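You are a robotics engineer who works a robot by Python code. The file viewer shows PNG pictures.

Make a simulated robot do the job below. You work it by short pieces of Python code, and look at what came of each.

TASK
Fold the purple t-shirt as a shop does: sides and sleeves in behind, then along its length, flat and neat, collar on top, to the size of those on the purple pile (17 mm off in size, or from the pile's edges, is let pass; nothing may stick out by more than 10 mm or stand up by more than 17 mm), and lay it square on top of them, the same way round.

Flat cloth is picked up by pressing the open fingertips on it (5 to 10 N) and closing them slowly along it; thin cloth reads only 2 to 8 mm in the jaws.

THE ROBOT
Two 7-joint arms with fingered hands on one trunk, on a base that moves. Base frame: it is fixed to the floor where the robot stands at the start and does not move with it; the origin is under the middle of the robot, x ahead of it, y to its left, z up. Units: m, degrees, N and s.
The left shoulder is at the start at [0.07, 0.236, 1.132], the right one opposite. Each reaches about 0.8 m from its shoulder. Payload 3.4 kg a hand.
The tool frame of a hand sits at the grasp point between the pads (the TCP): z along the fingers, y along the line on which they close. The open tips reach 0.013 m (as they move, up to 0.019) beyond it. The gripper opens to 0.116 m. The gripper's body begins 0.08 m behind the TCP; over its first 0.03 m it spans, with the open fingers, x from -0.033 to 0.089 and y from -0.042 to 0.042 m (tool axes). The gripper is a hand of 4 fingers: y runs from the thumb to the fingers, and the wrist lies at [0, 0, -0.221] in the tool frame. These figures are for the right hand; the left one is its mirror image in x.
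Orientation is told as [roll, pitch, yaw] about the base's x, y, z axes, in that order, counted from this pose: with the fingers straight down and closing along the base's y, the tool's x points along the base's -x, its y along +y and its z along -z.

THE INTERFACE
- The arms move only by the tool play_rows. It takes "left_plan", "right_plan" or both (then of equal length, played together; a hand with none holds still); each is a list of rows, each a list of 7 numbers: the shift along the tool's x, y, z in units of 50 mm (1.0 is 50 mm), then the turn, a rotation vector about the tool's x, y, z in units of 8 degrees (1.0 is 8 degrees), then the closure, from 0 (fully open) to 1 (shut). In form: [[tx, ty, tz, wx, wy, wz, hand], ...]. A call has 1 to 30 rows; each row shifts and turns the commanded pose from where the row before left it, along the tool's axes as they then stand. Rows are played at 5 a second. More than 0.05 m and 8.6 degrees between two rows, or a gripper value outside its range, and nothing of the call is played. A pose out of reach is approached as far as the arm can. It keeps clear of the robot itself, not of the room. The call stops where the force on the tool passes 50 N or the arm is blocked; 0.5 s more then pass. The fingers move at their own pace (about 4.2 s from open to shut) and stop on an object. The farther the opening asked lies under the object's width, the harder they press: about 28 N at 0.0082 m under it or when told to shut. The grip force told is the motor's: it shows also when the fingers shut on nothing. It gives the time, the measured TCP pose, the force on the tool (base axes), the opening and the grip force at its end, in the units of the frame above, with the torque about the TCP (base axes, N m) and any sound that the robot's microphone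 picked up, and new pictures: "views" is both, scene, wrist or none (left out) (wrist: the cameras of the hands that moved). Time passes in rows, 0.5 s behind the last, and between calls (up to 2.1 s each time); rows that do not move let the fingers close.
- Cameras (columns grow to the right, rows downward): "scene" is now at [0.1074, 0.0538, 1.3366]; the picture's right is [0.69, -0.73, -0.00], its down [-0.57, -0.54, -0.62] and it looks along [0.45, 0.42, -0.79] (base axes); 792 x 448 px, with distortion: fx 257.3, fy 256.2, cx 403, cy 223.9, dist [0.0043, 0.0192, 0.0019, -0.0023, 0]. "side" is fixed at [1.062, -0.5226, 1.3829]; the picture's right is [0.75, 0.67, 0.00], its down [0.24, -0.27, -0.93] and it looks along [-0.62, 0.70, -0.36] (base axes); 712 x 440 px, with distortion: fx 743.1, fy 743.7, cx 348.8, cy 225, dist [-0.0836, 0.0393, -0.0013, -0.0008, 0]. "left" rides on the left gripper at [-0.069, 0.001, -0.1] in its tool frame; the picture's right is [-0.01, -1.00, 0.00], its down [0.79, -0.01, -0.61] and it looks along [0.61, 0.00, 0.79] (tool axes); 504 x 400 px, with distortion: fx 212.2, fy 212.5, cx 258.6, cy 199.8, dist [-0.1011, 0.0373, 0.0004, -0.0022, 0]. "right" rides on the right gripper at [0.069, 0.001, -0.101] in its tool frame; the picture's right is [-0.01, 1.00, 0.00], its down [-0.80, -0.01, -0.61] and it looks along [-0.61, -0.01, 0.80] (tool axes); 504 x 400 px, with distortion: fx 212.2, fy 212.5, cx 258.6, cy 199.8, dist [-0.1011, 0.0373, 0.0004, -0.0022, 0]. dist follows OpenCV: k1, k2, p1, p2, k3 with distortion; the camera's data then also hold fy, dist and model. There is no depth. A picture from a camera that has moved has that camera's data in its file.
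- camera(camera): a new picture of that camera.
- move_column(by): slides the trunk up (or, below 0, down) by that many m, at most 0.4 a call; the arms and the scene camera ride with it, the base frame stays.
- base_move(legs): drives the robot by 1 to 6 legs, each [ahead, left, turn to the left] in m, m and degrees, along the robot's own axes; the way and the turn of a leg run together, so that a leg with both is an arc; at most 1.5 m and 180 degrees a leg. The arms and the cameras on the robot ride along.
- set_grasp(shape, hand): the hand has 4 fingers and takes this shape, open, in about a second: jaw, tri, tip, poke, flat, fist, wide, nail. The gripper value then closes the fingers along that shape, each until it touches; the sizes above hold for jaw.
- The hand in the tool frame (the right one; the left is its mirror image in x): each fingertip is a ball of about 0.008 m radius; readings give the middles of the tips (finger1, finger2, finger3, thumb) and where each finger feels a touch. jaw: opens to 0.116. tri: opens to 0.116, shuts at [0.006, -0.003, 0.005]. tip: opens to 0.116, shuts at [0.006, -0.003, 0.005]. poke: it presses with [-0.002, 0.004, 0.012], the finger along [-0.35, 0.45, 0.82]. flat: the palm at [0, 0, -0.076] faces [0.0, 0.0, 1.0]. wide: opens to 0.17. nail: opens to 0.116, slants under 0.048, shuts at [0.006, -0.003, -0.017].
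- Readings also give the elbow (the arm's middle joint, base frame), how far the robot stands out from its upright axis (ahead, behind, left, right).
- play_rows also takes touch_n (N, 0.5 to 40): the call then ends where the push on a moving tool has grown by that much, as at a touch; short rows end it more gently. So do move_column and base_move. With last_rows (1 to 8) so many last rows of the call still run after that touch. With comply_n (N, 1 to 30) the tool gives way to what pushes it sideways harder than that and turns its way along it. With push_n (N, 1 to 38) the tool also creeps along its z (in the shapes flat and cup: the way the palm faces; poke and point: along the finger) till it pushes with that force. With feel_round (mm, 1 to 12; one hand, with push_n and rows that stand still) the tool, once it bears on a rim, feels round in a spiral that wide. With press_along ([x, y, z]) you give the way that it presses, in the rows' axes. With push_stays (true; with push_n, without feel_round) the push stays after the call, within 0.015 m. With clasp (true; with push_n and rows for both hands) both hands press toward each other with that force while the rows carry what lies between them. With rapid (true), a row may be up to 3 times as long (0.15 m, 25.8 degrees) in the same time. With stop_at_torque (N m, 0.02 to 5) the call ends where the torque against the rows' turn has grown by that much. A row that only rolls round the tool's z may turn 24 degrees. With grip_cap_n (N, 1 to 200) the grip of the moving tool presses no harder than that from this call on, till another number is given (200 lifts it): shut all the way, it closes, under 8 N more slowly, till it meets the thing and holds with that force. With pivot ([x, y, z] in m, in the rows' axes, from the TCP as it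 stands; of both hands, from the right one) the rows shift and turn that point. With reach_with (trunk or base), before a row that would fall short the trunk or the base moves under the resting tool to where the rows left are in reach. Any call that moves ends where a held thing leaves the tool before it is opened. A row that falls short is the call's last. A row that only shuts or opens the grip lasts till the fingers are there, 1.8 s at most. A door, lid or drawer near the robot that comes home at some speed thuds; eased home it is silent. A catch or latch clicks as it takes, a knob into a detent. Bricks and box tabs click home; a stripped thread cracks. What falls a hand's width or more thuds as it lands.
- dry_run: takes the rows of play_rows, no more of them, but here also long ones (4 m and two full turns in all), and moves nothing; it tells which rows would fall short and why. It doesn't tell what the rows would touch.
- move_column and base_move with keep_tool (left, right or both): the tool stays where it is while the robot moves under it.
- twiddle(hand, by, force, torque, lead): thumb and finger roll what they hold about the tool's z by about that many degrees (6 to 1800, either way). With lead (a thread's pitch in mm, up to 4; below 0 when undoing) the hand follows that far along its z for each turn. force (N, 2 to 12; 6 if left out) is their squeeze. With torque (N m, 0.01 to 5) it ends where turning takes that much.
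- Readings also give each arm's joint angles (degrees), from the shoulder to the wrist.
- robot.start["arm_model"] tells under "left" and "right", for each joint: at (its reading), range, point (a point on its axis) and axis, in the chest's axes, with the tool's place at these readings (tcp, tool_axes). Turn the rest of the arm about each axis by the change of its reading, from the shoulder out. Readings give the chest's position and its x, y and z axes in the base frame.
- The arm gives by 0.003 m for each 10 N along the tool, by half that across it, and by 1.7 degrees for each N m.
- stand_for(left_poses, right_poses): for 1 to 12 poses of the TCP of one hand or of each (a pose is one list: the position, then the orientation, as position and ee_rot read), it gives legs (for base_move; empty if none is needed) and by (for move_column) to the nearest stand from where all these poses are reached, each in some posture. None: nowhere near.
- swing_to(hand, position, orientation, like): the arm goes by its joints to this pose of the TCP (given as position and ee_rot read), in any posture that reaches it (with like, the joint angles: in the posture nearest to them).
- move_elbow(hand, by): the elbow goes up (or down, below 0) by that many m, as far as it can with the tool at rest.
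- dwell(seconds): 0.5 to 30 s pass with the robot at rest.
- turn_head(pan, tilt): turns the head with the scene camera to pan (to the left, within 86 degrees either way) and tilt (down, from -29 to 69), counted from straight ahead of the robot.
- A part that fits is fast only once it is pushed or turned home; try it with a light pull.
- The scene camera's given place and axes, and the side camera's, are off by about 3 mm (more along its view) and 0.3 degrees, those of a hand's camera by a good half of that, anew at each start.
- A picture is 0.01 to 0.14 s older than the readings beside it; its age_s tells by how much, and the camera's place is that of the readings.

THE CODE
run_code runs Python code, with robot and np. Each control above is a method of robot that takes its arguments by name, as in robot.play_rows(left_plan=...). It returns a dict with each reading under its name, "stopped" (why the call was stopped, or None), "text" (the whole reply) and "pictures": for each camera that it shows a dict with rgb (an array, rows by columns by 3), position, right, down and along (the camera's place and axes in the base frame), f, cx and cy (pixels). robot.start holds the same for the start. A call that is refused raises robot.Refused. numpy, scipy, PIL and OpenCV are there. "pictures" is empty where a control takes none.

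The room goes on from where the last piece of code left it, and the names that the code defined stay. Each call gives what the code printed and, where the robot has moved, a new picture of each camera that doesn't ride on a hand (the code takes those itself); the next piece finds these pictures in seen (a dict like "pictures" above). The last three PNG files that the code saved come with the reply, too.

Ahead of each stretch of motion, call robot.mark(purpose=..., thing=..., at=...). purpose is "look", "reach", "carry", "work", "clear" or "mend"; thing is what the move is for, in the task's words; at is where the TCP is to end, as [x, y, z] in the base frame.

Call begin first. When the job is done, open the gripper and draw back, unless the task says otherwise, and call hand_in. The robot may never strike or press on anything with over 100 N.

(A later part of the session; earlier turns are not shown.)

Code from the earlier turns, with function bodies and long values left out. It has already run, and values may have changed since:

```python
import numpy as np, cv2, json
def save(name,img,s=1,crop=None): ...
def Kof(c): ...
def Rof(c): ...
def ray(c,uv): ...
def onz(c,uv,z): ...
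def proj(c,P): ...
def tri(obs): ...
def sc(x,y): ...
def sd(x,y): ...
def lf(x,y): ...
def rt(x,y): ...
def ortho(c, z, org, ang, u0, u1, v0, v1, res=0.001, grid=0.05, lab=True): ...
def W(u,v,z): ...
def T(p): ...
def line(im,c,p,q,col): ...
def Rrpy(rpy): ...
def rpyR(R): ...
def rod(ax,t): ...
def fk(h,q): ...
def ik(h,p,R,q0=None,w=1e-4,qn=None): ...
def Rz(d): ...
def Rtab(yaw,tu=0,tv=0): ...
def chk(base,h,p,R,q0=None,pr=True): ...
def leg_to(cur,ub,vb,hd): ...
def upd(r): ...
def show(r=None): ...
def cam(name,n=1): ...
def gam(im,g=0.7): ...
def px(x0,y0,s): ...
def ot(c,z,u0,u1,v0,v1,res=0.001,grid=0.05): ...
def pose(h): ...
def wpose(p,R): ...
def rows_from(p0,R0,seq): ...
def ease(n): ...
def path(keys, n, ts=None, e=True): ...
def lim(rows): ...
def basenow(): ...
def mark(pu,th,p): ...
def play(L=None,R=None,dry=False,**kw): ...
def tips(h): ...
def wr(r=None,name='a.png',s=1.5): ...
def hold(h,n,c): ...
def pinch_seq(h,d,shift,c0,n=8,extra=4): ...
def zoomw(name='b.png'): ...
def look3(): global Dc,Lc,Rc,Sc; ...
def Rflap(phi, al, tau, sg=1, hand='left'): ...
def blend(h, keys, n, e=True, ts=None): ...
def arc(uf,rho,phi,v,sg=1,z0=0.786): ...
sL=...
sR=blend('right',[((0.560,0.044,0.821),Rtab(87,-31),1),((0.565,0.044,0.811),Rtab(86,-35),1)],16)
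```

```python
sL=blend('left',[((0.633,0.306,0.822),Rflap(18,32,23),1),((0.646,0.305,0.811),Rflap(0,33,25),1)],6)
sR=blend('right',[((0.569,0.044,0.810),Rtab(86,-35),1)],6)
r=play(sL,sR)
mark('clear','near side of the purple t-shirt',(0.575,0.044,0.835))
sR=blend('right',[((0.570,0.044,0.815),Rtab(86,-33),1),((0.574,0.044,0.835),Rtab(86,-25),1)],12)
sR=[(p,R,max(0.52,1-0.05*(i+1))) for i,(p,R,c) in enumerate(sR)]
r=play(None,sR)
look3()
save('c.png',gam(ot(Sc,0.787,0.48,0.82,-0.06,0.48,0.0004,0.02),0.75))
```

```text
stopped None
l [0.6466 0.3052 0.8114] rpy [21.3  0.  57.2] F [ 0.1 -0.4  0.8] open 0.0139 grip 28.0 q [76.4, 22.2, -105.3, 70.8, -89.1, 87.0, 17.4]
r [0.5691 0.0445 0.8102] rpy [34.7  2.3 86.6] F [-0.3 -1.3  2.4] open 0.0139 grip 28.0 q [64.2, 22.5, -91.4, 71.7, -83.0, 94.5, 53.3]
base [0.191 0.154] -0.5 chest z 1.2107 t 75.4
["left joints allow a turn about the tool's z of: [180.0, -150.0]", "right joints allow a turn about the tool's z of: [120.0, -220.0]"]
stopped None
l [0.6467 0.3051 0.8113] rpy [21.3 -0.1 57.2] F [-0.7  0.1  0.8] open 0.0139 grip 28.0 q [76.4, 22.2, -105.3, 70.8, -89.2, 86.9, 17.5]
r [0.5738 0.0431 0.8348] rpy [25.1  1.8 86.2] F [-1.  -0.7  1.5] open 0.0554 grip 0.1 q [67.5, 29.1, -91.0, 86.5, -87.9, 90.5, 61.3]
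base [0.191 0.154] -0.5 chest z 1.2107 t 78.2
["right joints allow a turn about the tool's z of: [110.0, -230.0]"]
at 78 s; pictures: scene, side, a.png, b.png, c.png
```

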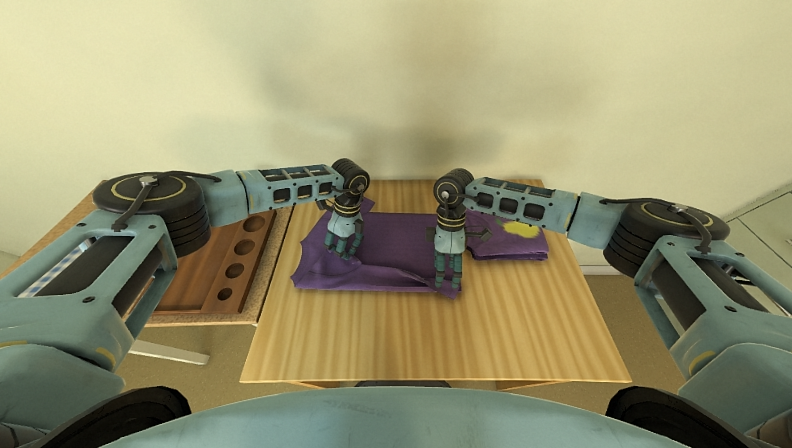

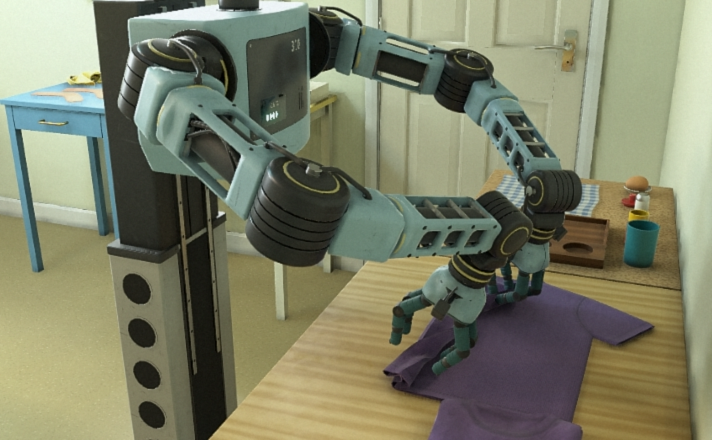

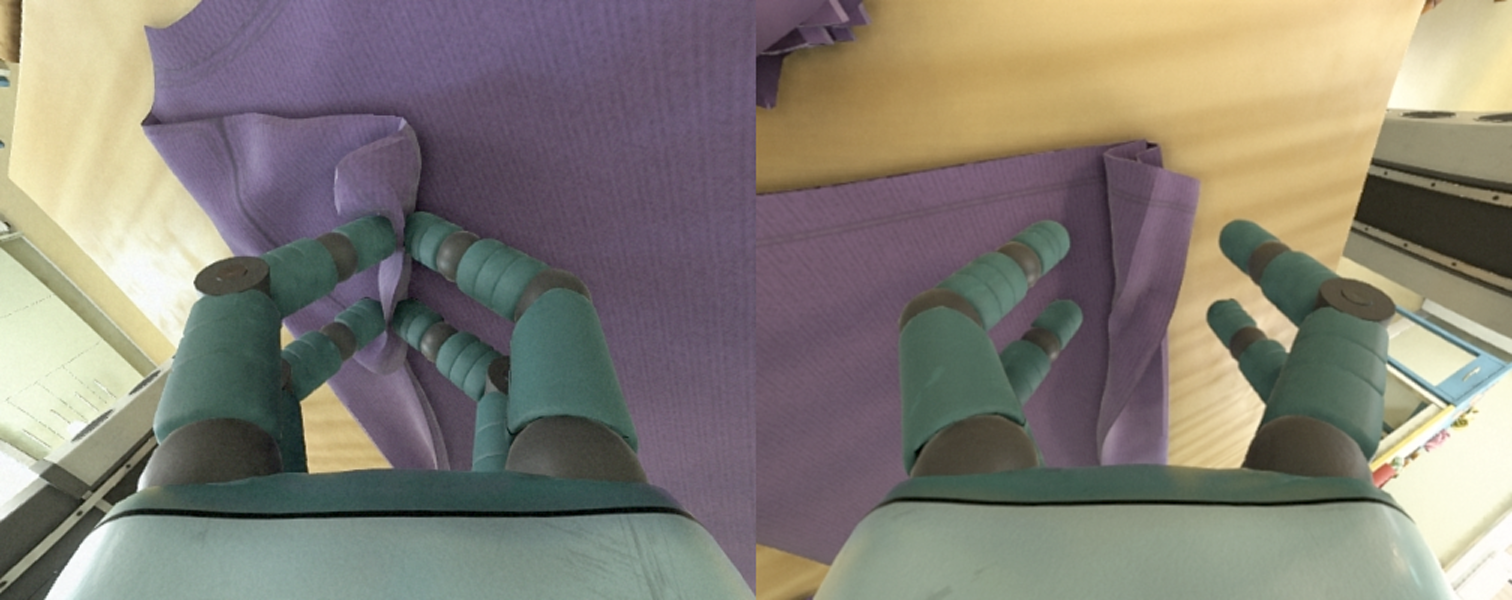

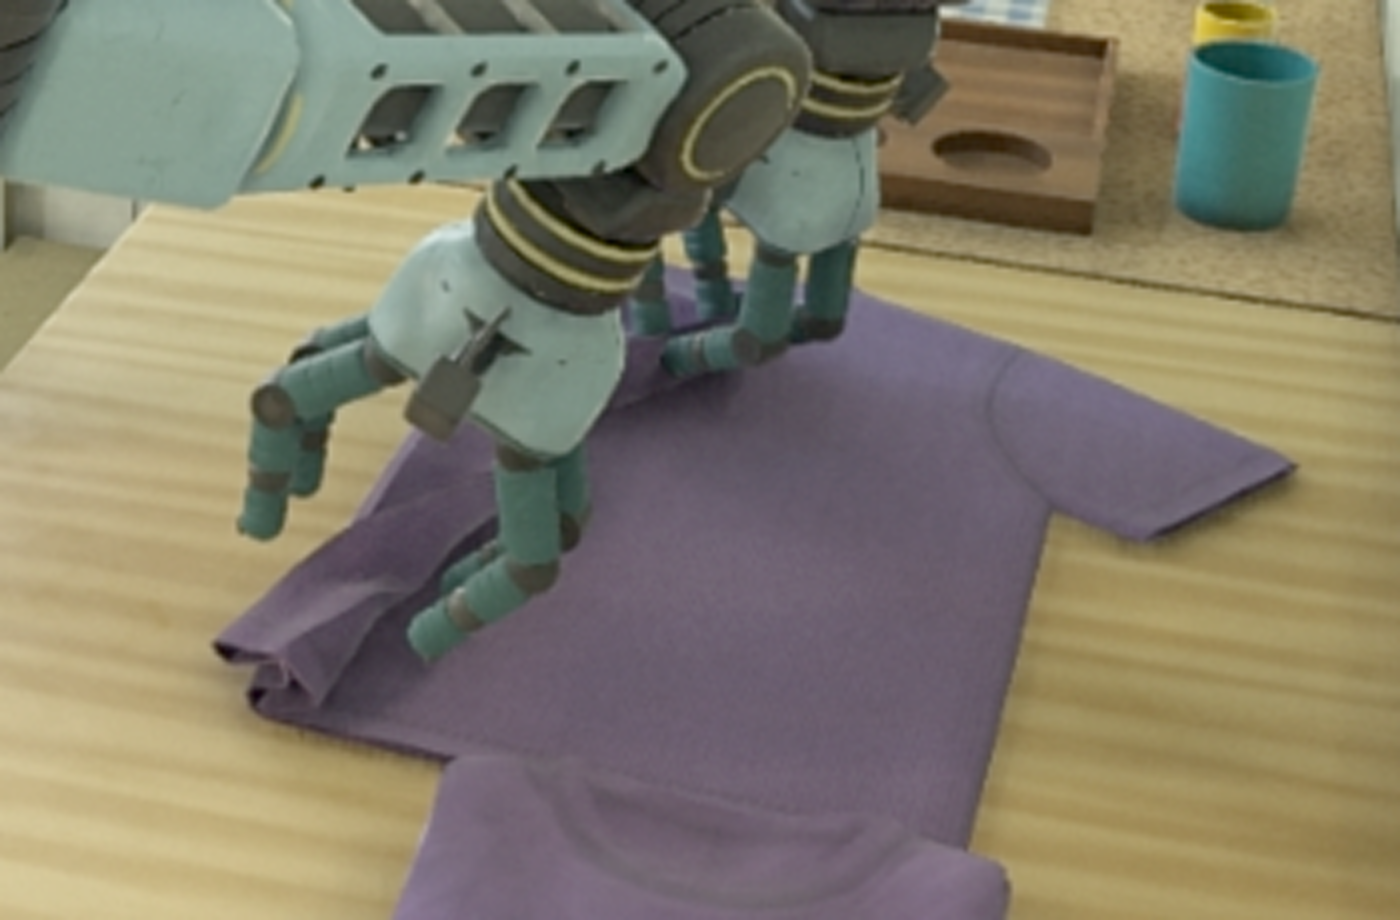

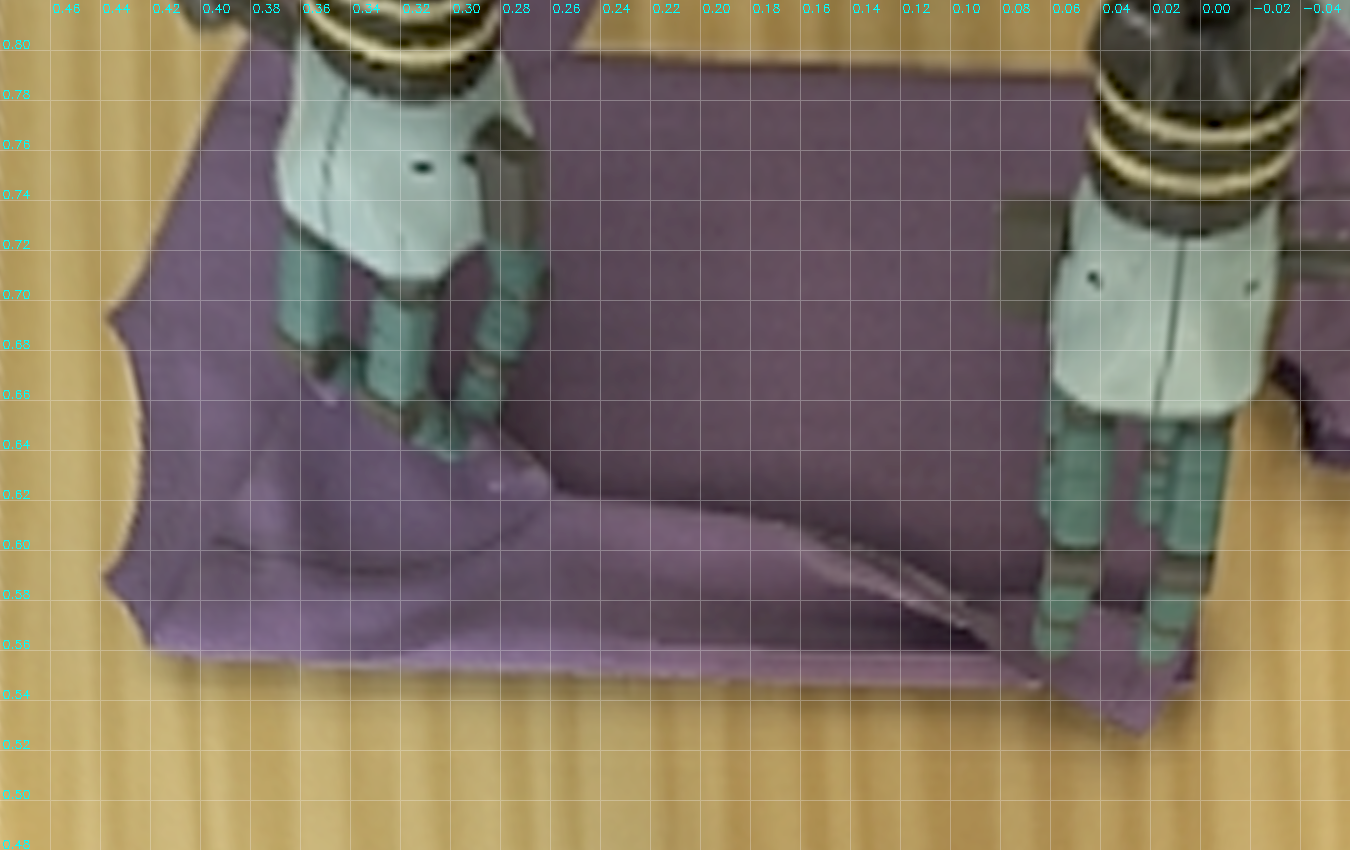

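```python
sB=px(330,210,4);rA=lambda x,y:((x-756+.5)/1.5-.5,(y+.5)/1.5-.5)
def opx(z,u1,v1,res): return lambda c,x,y: tuple(proj(c,W(u1-y*res,v1-x*res,z))[0])
o=opx(0.787,0.82,0.48,0.0004)
for k,v in {'lipcorner':[(Dc,sB(214,646)),(Rc,rA(1199,180)),(Sc,o(Sc,1146,735))],
 'crease_hem':[(Dc,sB(321,707)),(Rc,rA(1103,153))],
 'fold_hem':[(Dc,sB(250,700)),(Rc,rA(1157,143)),(Sc,o(Sc,1193,682))]}.items():
    p,e=tri(v);print(k,T(p).round(4),e)
save('a.png',gam(Dc['rgb'],0.65),10,(372,320,492,405))
save('b.png',gam(Rc['rgb'],0.65),4,(170,70,370,320))
```

```text
lipcorner [0.5227 0.023  0.7933] [1.7, 0.9, 1.2]
crease_hem [0.5681 0.0044 0.7884] [0.6, 0.6]
fold_hem [0.5438 0.003  0.7887] [2.8, 1.5, 2.7]
at 78 s; pictures: a.png, b.png
```

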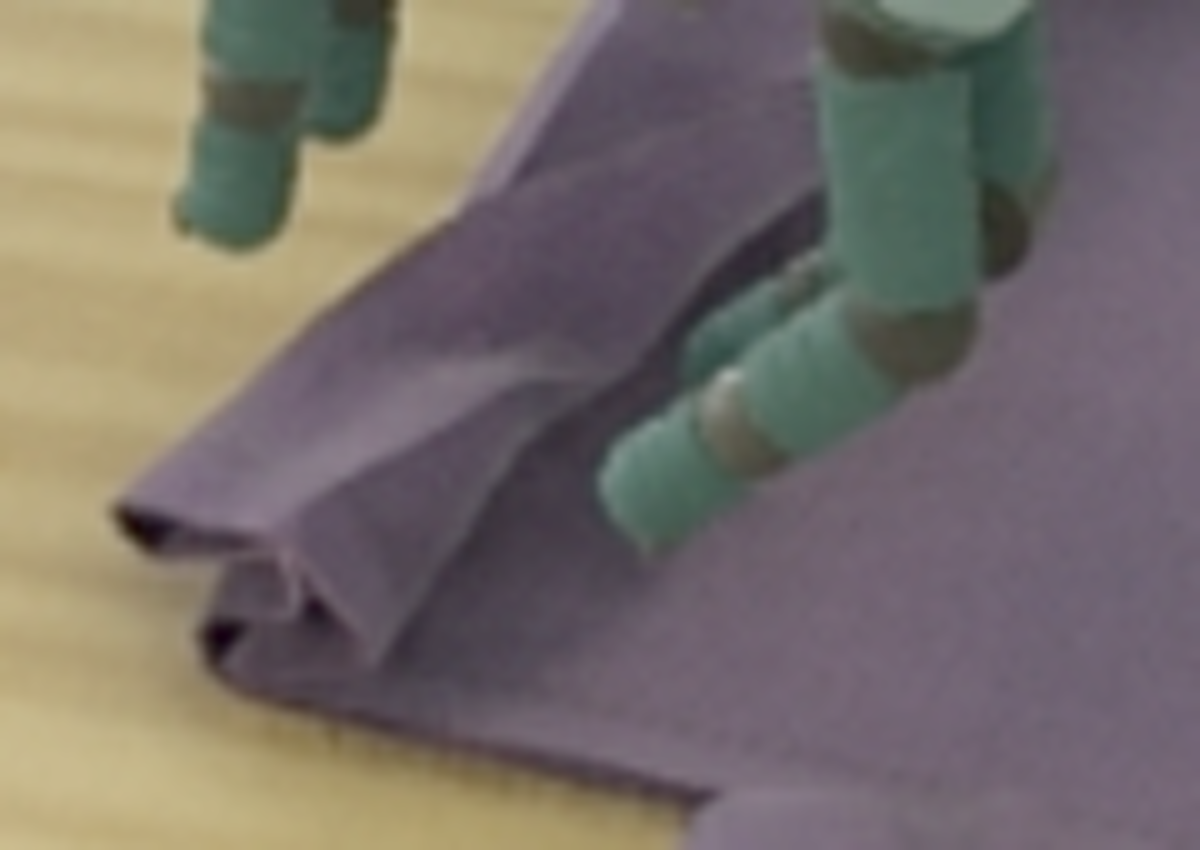

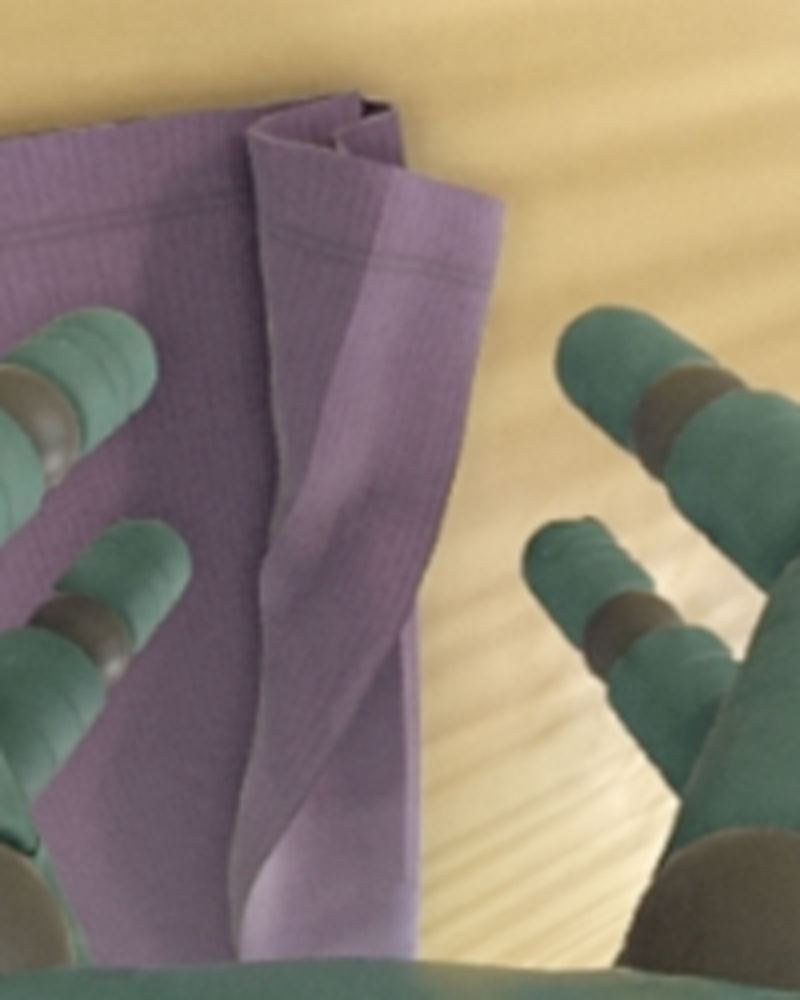

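```python
def bytip(tip,R,c,side):
    # TCP for which the middle of one jaw's tips (side=+1: tool +y) is at tip
    return (np.array(tip)-R@np.array([0,side*(0.008+0.058*(1-c)),0.005]),R,c)
mark('mend','turned-back edge of the purple t-shirt',(0.66,0.05,0.82))
c=0.4;Ra=Rtab(88,15)
sR=blend('right',[bytip((0.512,0.048,0.825),Rtab(88,-3),c,1),bytip((0.504,0.051,0.803),Rtab(88,12),c,1),bytip((0.508,0.051,0.7915),Ra,c,1)],11)
play(None,sR,dry=True)
r=play(None,sR);print(tips('right'))
sR=blend('right',[bytip((0.522,0.051,0.792),Ra,c,1),bytip((0.532,0.051,0.800),Ra,c,1),bytip((0.546,0.051,0.807),Ra,c,1),bytip((0.562,0.050,0.807),Rtab(88,12),c,1)],10)
r=play(None,sR);print(tips('right'))
Rc=cam('right',2);Dc=cam('side',2)
save('a.png',gam(Dc['rgb'],0.65),8,(352,300,512,405))
save('b.png',gam(Rc['rgb'],0.65),3,(120,50,420,320))
```

```text
[(np.float64(0.12), np.float64(0.87))]
['every row is in reach']
stopped None
l [0.6468 0.305  0.8113] rpy [21.3 -0.1 57.2] F [-0.4  0.   0.5] open 0.0139 grip 28.4 q [76.5, 22.2, -105.2, 70.7, -89.2, 87.0, 17.4]
r [0.548  0.0499 0.8076] rpy [-14.9  -0.6  88.2] F [ 0.3 -0.1  0.6] open 0.0684 grip 0.1 q [65.0, 39.9, -104.3, 123.2, -139.0, 76.9, 94.9]
base [0.191 0.154] -0.5 chest z 1.2103 t 80.7
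["right joints allow a turn about the tool's z of: [110.0, -300.0]"]
[[0.5071 0.0325 0.7928]
 [0.5075 0.0705 0.7938]
 [0.5915 0.0679 0.8138]
 [0.589  0.0305 0.8145]]
stopped None
l [0.6468 0.305  0.8113] rpy [21.3 -0.1 57.2] F [-0.6  0.2  1.1] open 0.0139 grip 27.6 q [76.5, 22.2, -105.3, 70.8, -89.2, 87.0, 17.5]
r [0.6027 0.0484 0.8205] rpy [-12.   -0.5  88.2] F [-0.9  0.2  0.7] open 0.0684 grip 0.0 q [68.3, 38.1, -99.2, 113.2, -127.7, 74.6, 84.1]
base [0.191 0.154] -0.5 chest z 1.2103 t 83.1
["right joints allow a turn about the tool's z of: [120.0, -280.0]"]
[[0.5611 0.0311 0.8078]
 [0.5616 0.0691 0.8087]
 [0.6464 0.0665 0.8245]
 [0.644  0.0291 0.8254]]
at 83 s; pictures: scene, side, a.png, b.png
```

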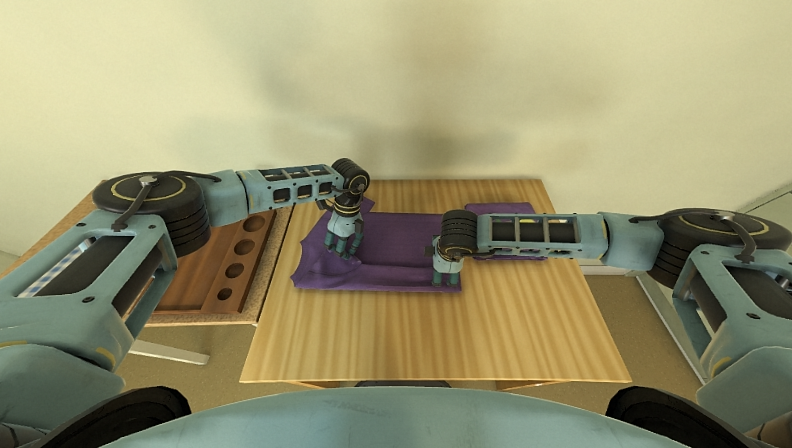

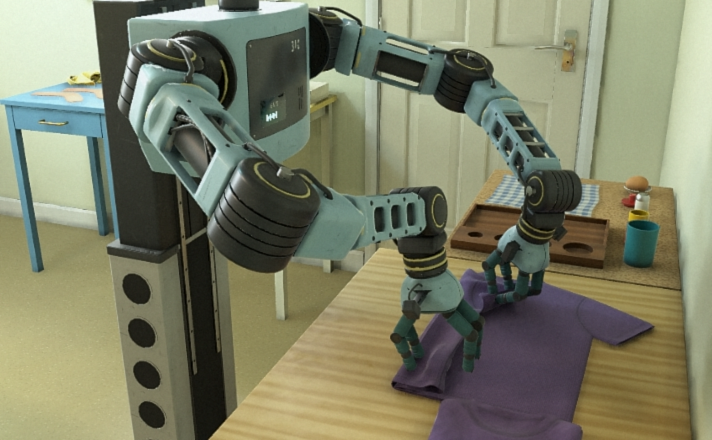

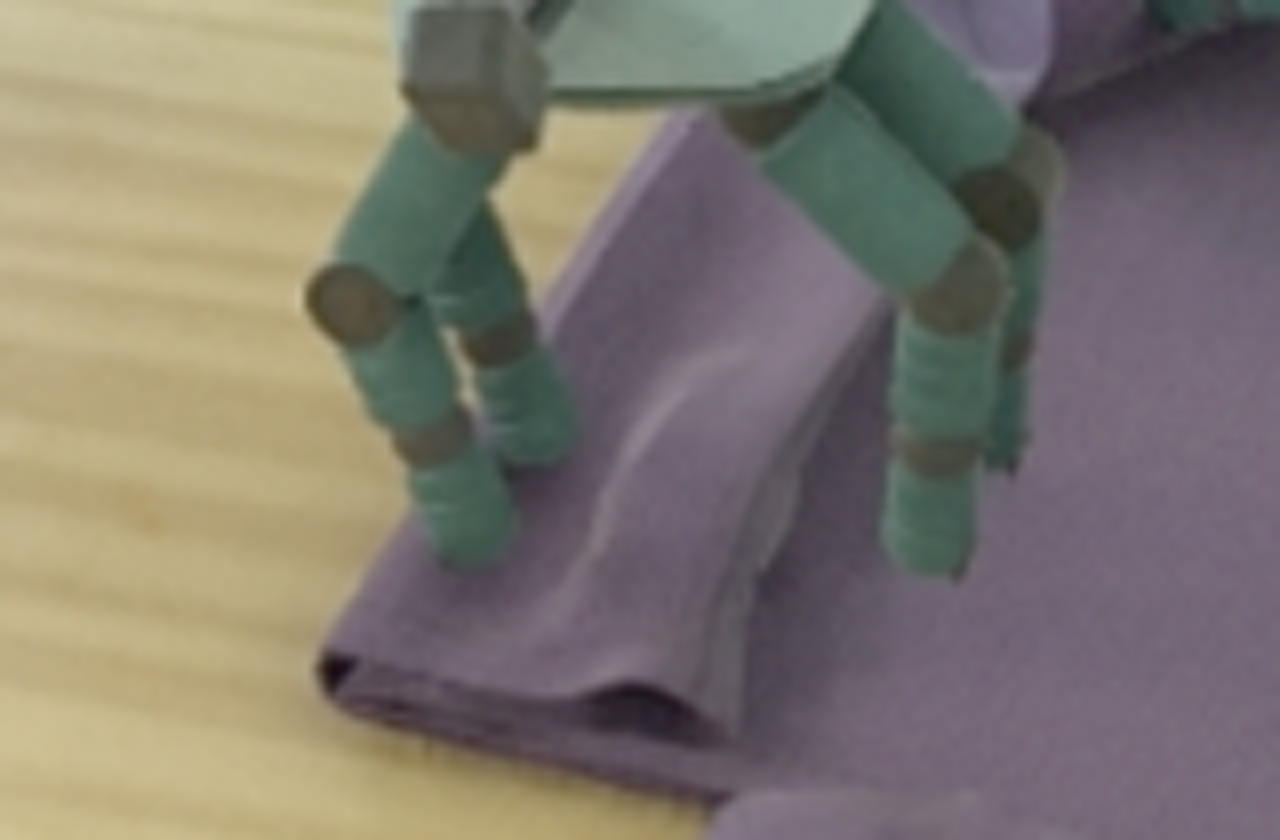

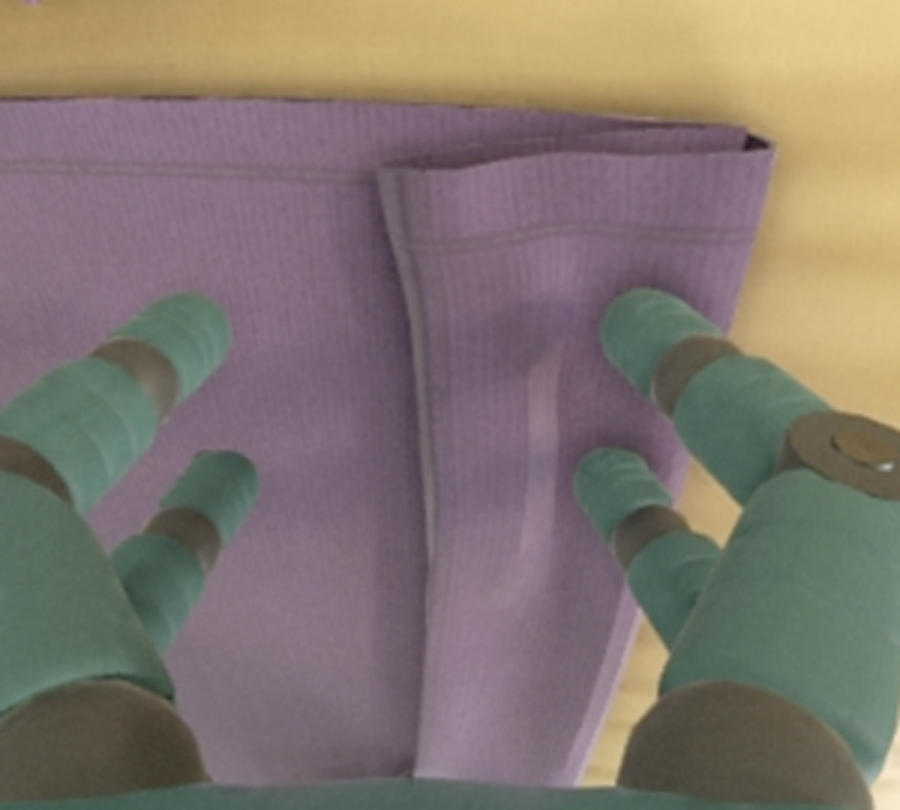

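```python
mark('clear','near sleeve of the purple t-shirt',(0.655,0.30,0.845))
sL=blend('left',[((0.648,0.304,0.816),Rflap(0,33,24),1),((0.655,0.301,0.845),Rflap(0,33,10),1)],12)
sL=[(p,R,max(0.45,1-0.055*(i+1))) for i,(p,R,c) in enumerate(sL)]
sR=blend('right',[((0.64,0.048,0.86),Rtab(88,3),0.5)],12)
r=play(sL,sR)
look3()
save('c.png',gam(ot(Sc,0.787,0.48,0.82,-0.06,0.48,0.0004,0.02),0.75))
```

```text
stopped None
l [0.6552 0.3009 0.8451] rpy [ 8.5  0.2 57. ] F [-1.   0.3  0.6] open 0.0632 grip 0.1 q [80.6, 33.2, -103.1, 88.4, -94.2, 79.3, 23.7]
r [0.6397 0.0486 0.8603] rpy [-3.2 -0.3 88. ] F [-0.3 -0.6  0.6] open 0.0574 grip 0.1 q [73.8, 34.6, -93.7, 101.7, -109.0, 78.9, 71.2]
base [0.191 0.154] -0.5 chest z 1.2108 t 86.2
["left joints allow a turn about the tool's z of: [190.0, -150.0]", "right joints allow a turn about the tool's z of: [130.0, -240.0]"]
at 86 s; pictures: scene, side, a.png, b.png, c.png
```

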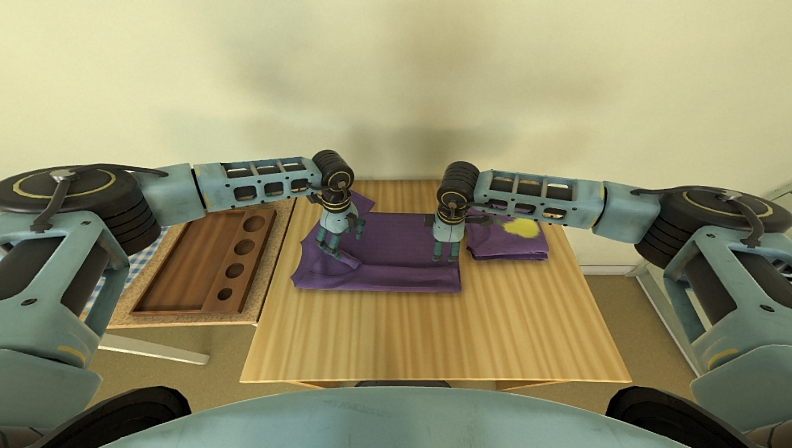

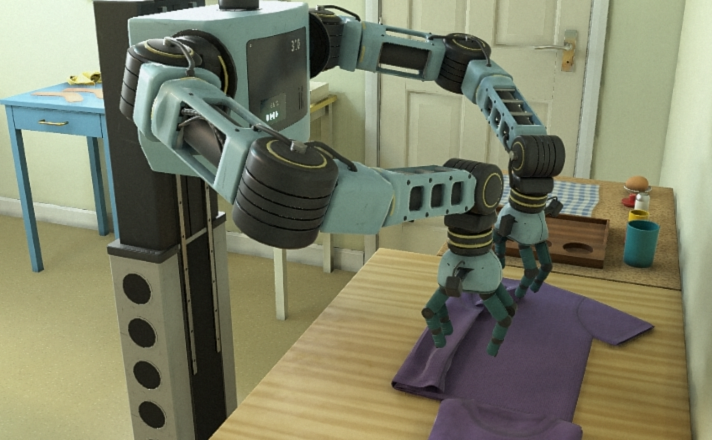

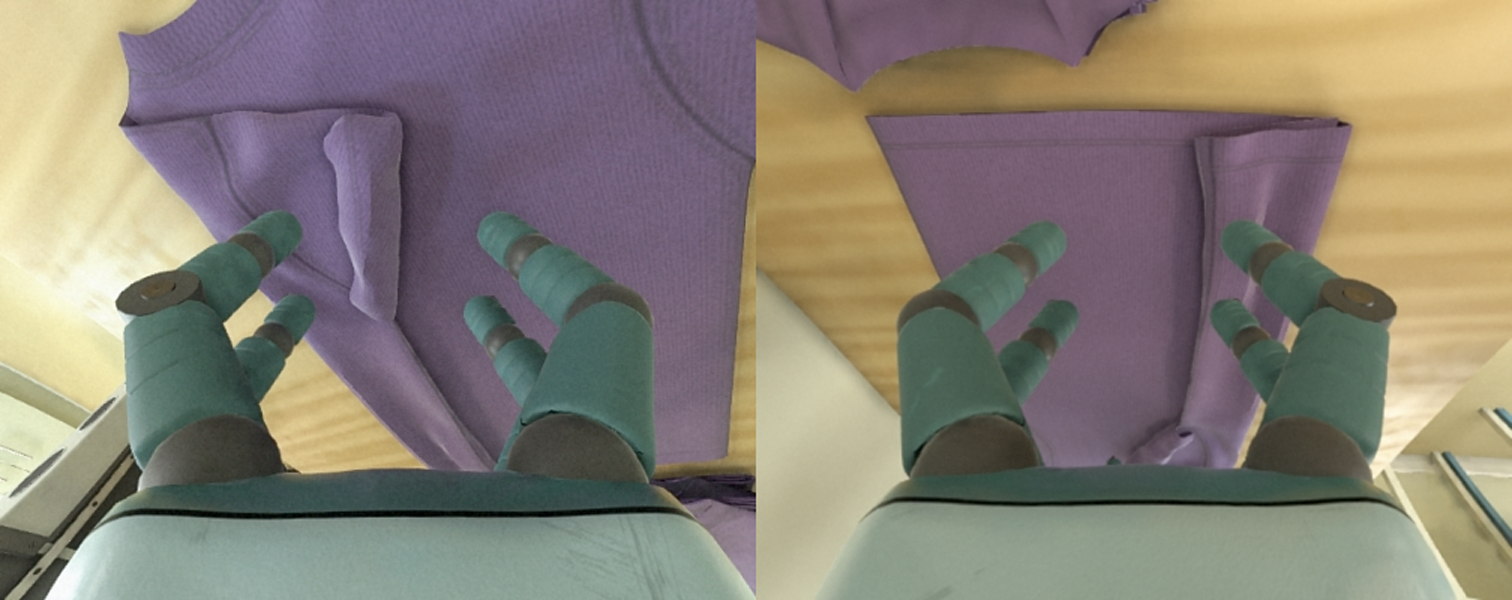

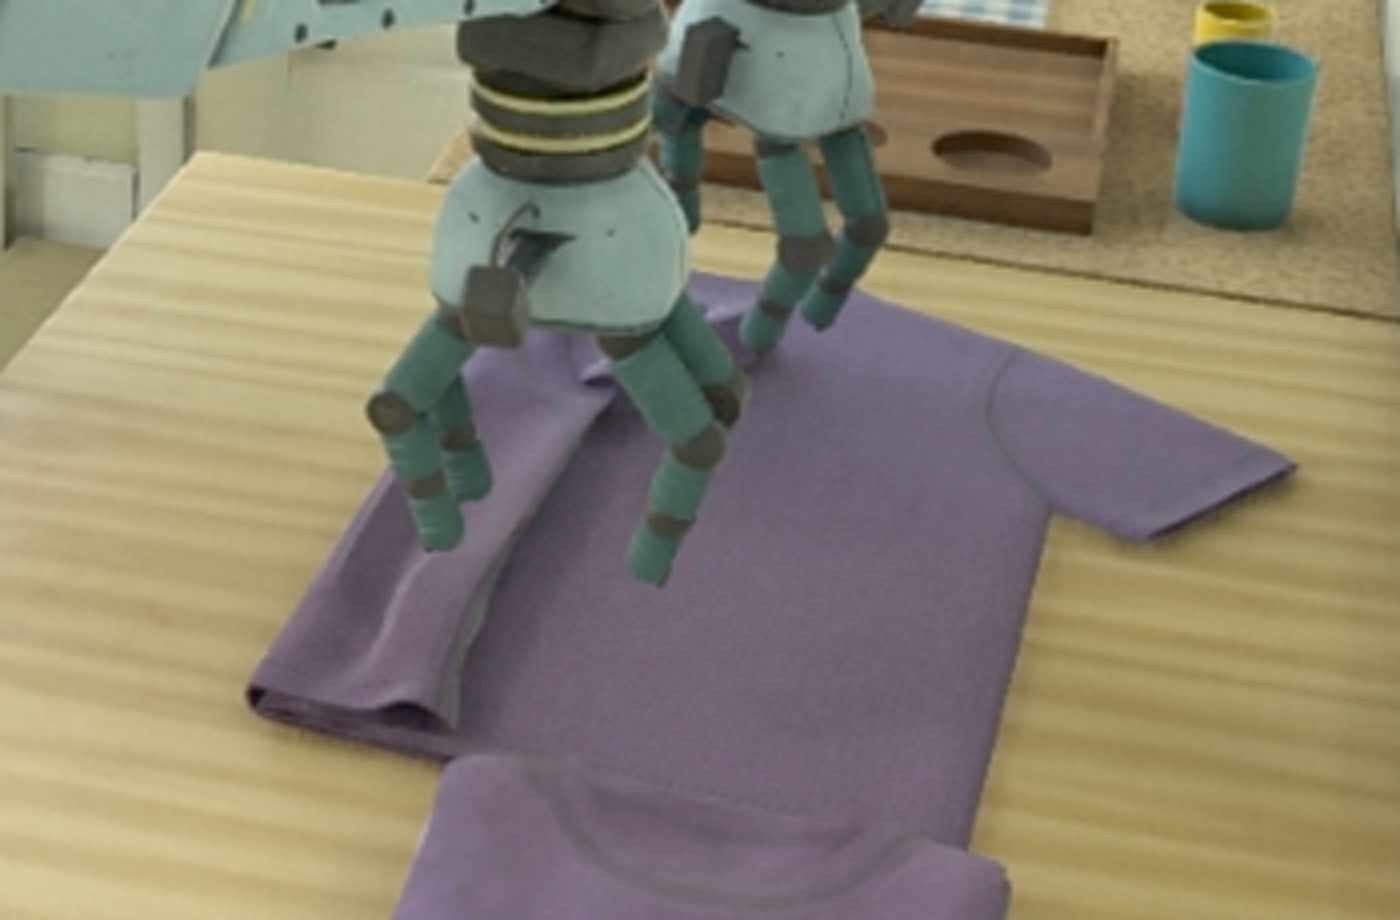

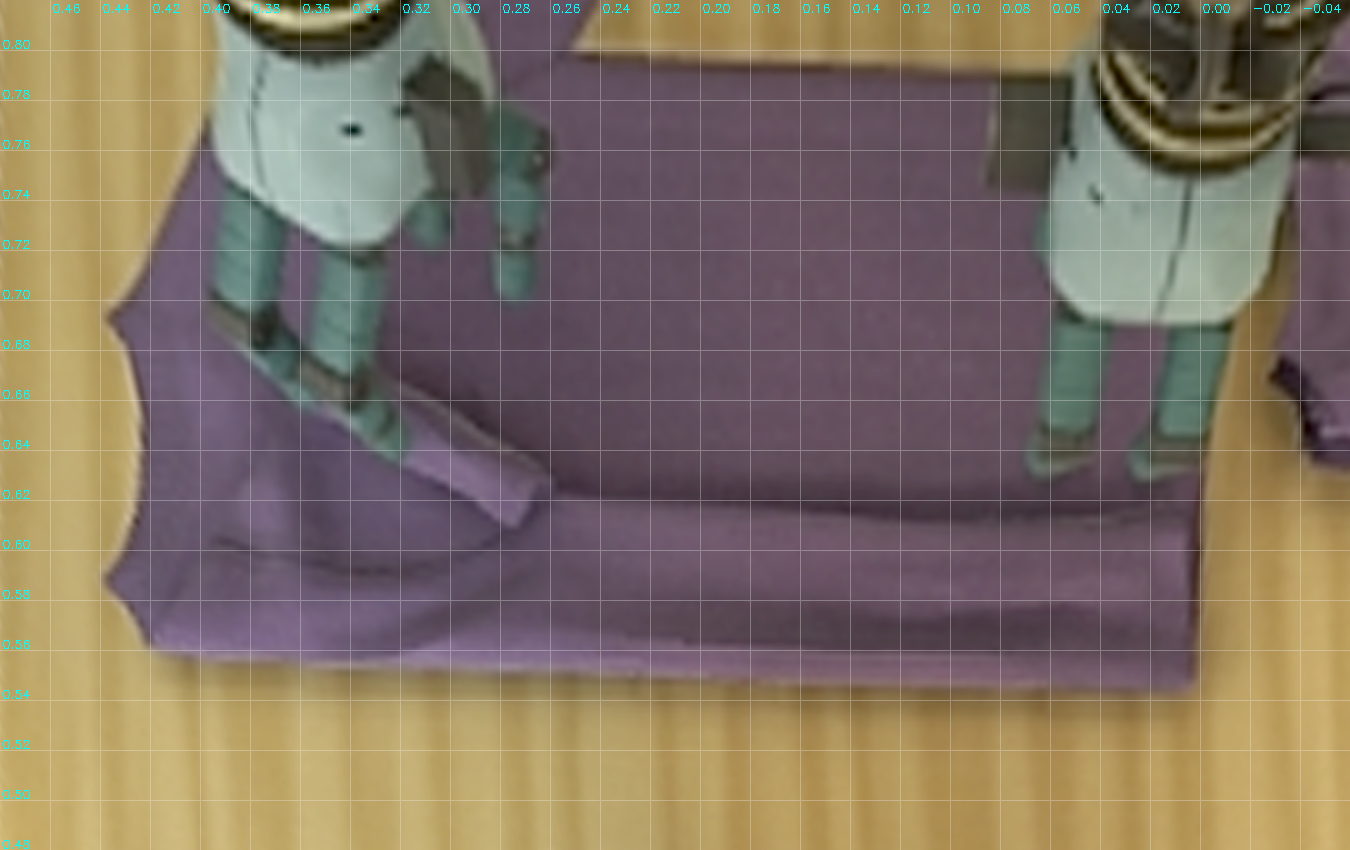

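```python
Lc=cam('left',4);Sc=cam('scene',4);Rc=cam('right',3)
rowsI=[]
for z in (0.788,0.796):
    rowsI.append(np.hstack([gam(ot(c,z,0.56,0.72,0.23,0.41,0.0004,0.02),0.6) for c in (Lc,Sc,Rc)]))
save('a.png',np.vstack(rowsI))
save('b.png',np.hstack([cv2.resize(gam(Lc['rgb'],0.65)[55:235,130:300],None,fx=4,fy=4,interpolation=cv2.INTER_CUBIC),cv2.resize(gam(Rc['rgb'],0.65)[255:315,225:295],None,fx=12,fy=12,interpolation=cv2.INTER_CUBIC)]))
```

```text
at 86 s; pictures: a.png, b.png
```

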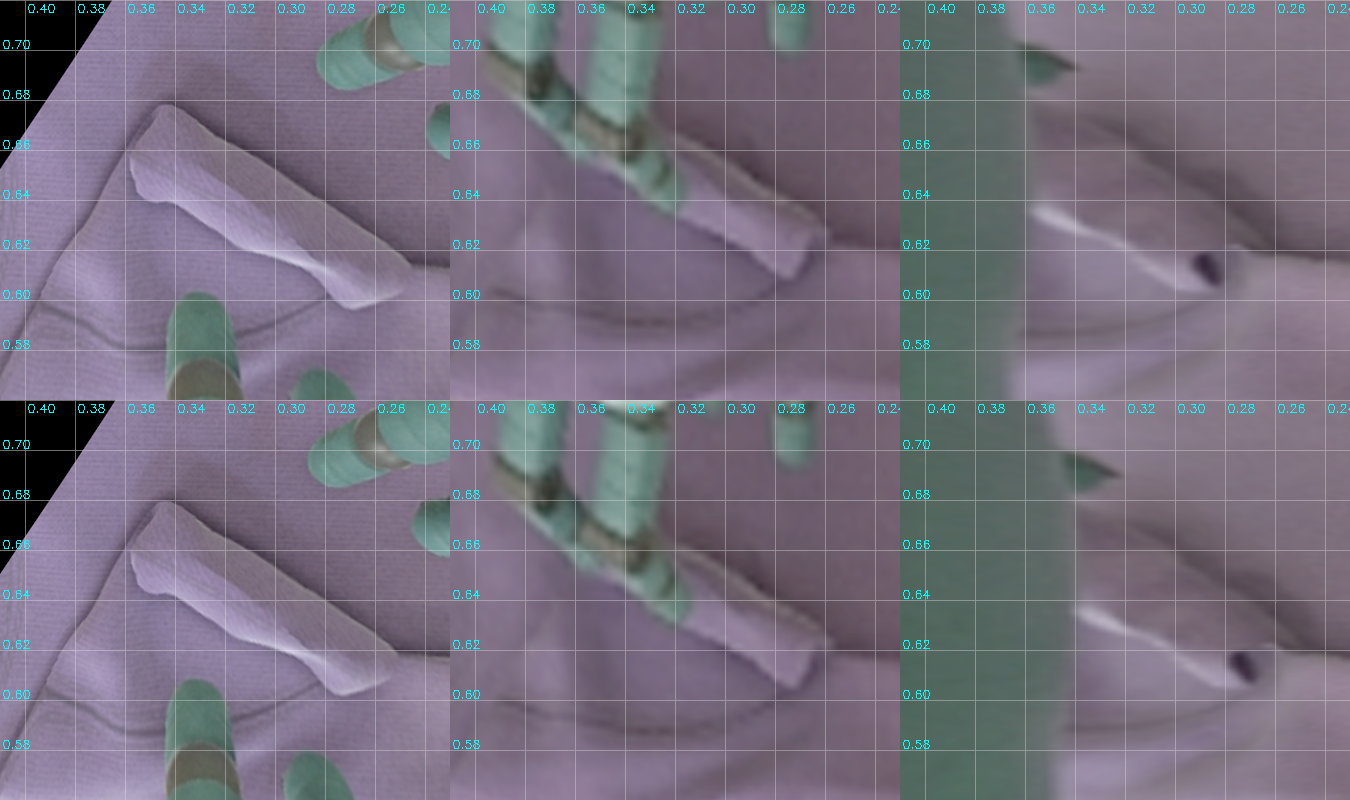

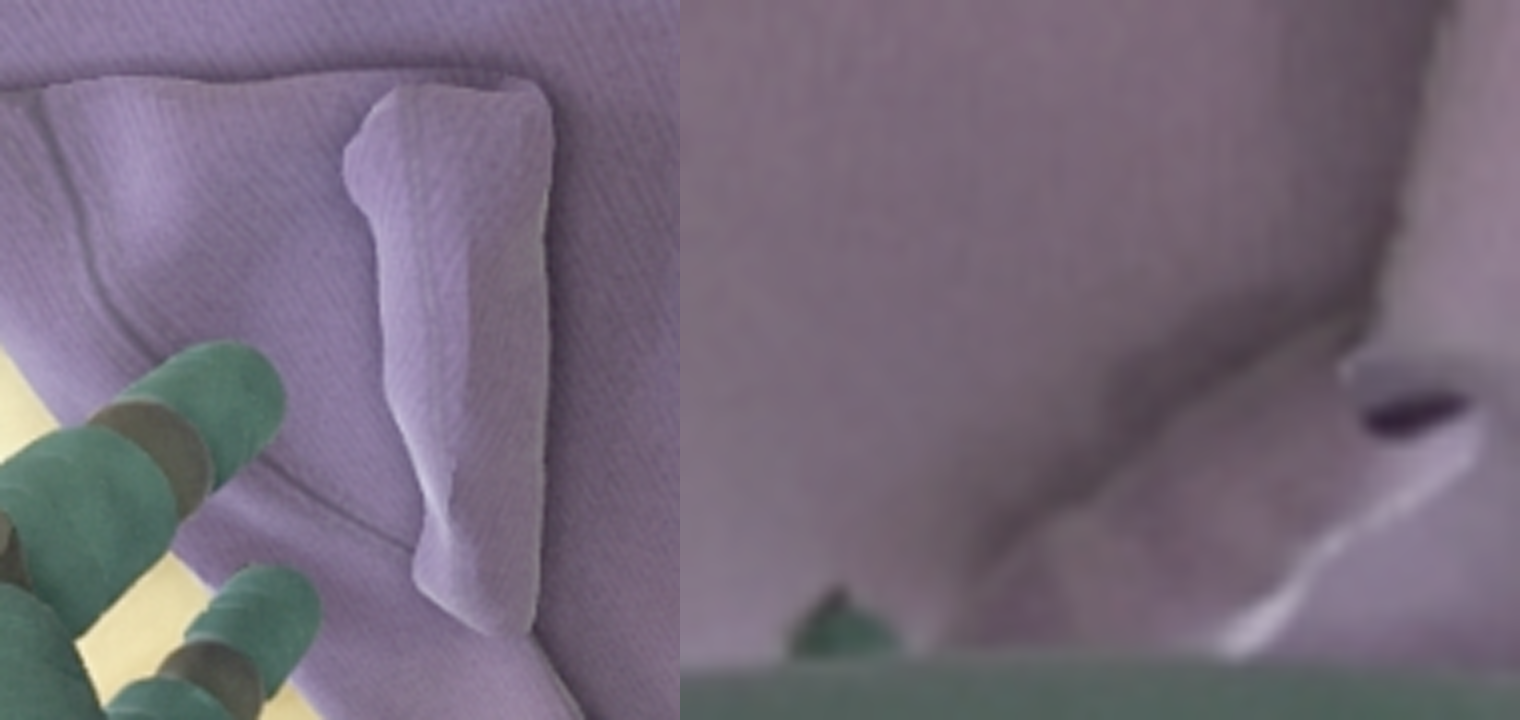

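```python
mark('mend','turned-back cuff of the purple t-shirt',(0.70,0.265,0.81))
c=0.45;Ra=Rtab(57,12.6,-8);n=np.array([0.84,-0.54,0]);p0=np.array([0.612,0.318,0])
def at(s,z): return p0+n*s+[0,0,z]
sL=blend('left',[bytip(at(0,0.815),Rtab(57,6,-4),c,1),bytip(at(0,0.7965),Ra,c,1)],8)
play(sL,None,dry=True);r=play(sL,None);print(tips('left'))
sL=blend('left',[bytip(at(0.012,0.7965),Ra,c,1),bytip(at(0.026,0.799),Ra,c,1),bytip(at(0.042,0.801),Ra,c,1)],9)
r=play(sL,None);print(tips('left'))
Lc=cam('left',3);Sc=cam('scene',3)
save('a.png',gam(Lc['rgb'],0.65),3,(60,30,420,320))
save('b.png',gam(ot(Sc,0.789,0.5,0.78,0.18,0.48,0.0004,0.02),0.7))
```

```text
[(np.float64(0.13), np.float64(0.61))]
['every row is in reach']
stopped None
l [0.6421 0.2978 0.8116] rpy [-15.   -0.4  56.2] F [ 0.5 -0.3  1.1] open 0.0632 grip 0.1 q [75.9, 48.4, -107.7, 109.2, -119.9, 54.9, 37.8]
r [0.6396 0.0488 0.8602] rpy [-3.2 -0.3 88. ] F [-0.5 -0.2  0.9] open 0.0574 grip 0.0 q [73.7, 34.5, -93.7, 101.6, -109.0, 78.8, 71.2]
base [0.191 0.154] -0.5 chest z 1.2111 t 88.3
["left joints allow a turn about the tool's z of: [220.0, -140.0]"]
[[0.6211 0.3341 0.7958]
 [0.6006 0.3029 0.7977]
 [0.6655 0.26   0.8164]
 [0.6844 0.2924 0.8167]]
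stopped None
l [0.6789 0.274  0.8165] rpy [-15.1  -0.3  56.2] F [ 0.3  0.2 -0.2] open 0.0632 grip 0.1 q [76.2, 41.0, -105.2, 100.0, -115.0, 55.7, 34.2]
r [0.6396 0.0487 0.8602] rpy [-3.2 -0.3 88. ] F [-0.3 -0.4  0.5] open 0.0574 grip 0.1 q [73.7, 34.5, -93.7, 101.6, -109.1, 78.9, 71.2]
base [0.191 0.154] -0.5 chest z 1.2111 t 90.7
["left joints allow a turn about the tool's z of: [210.0, -150.0]"]
[[0.6579 0.3103 0.8006]
 [0.6374 0.2791 0.8026]
 [0.7022 0.2363 0.8214]
 [0.7212 0.2687 0.8216]]
at 91 s; pictures: scene, side, a.png, b.png
```

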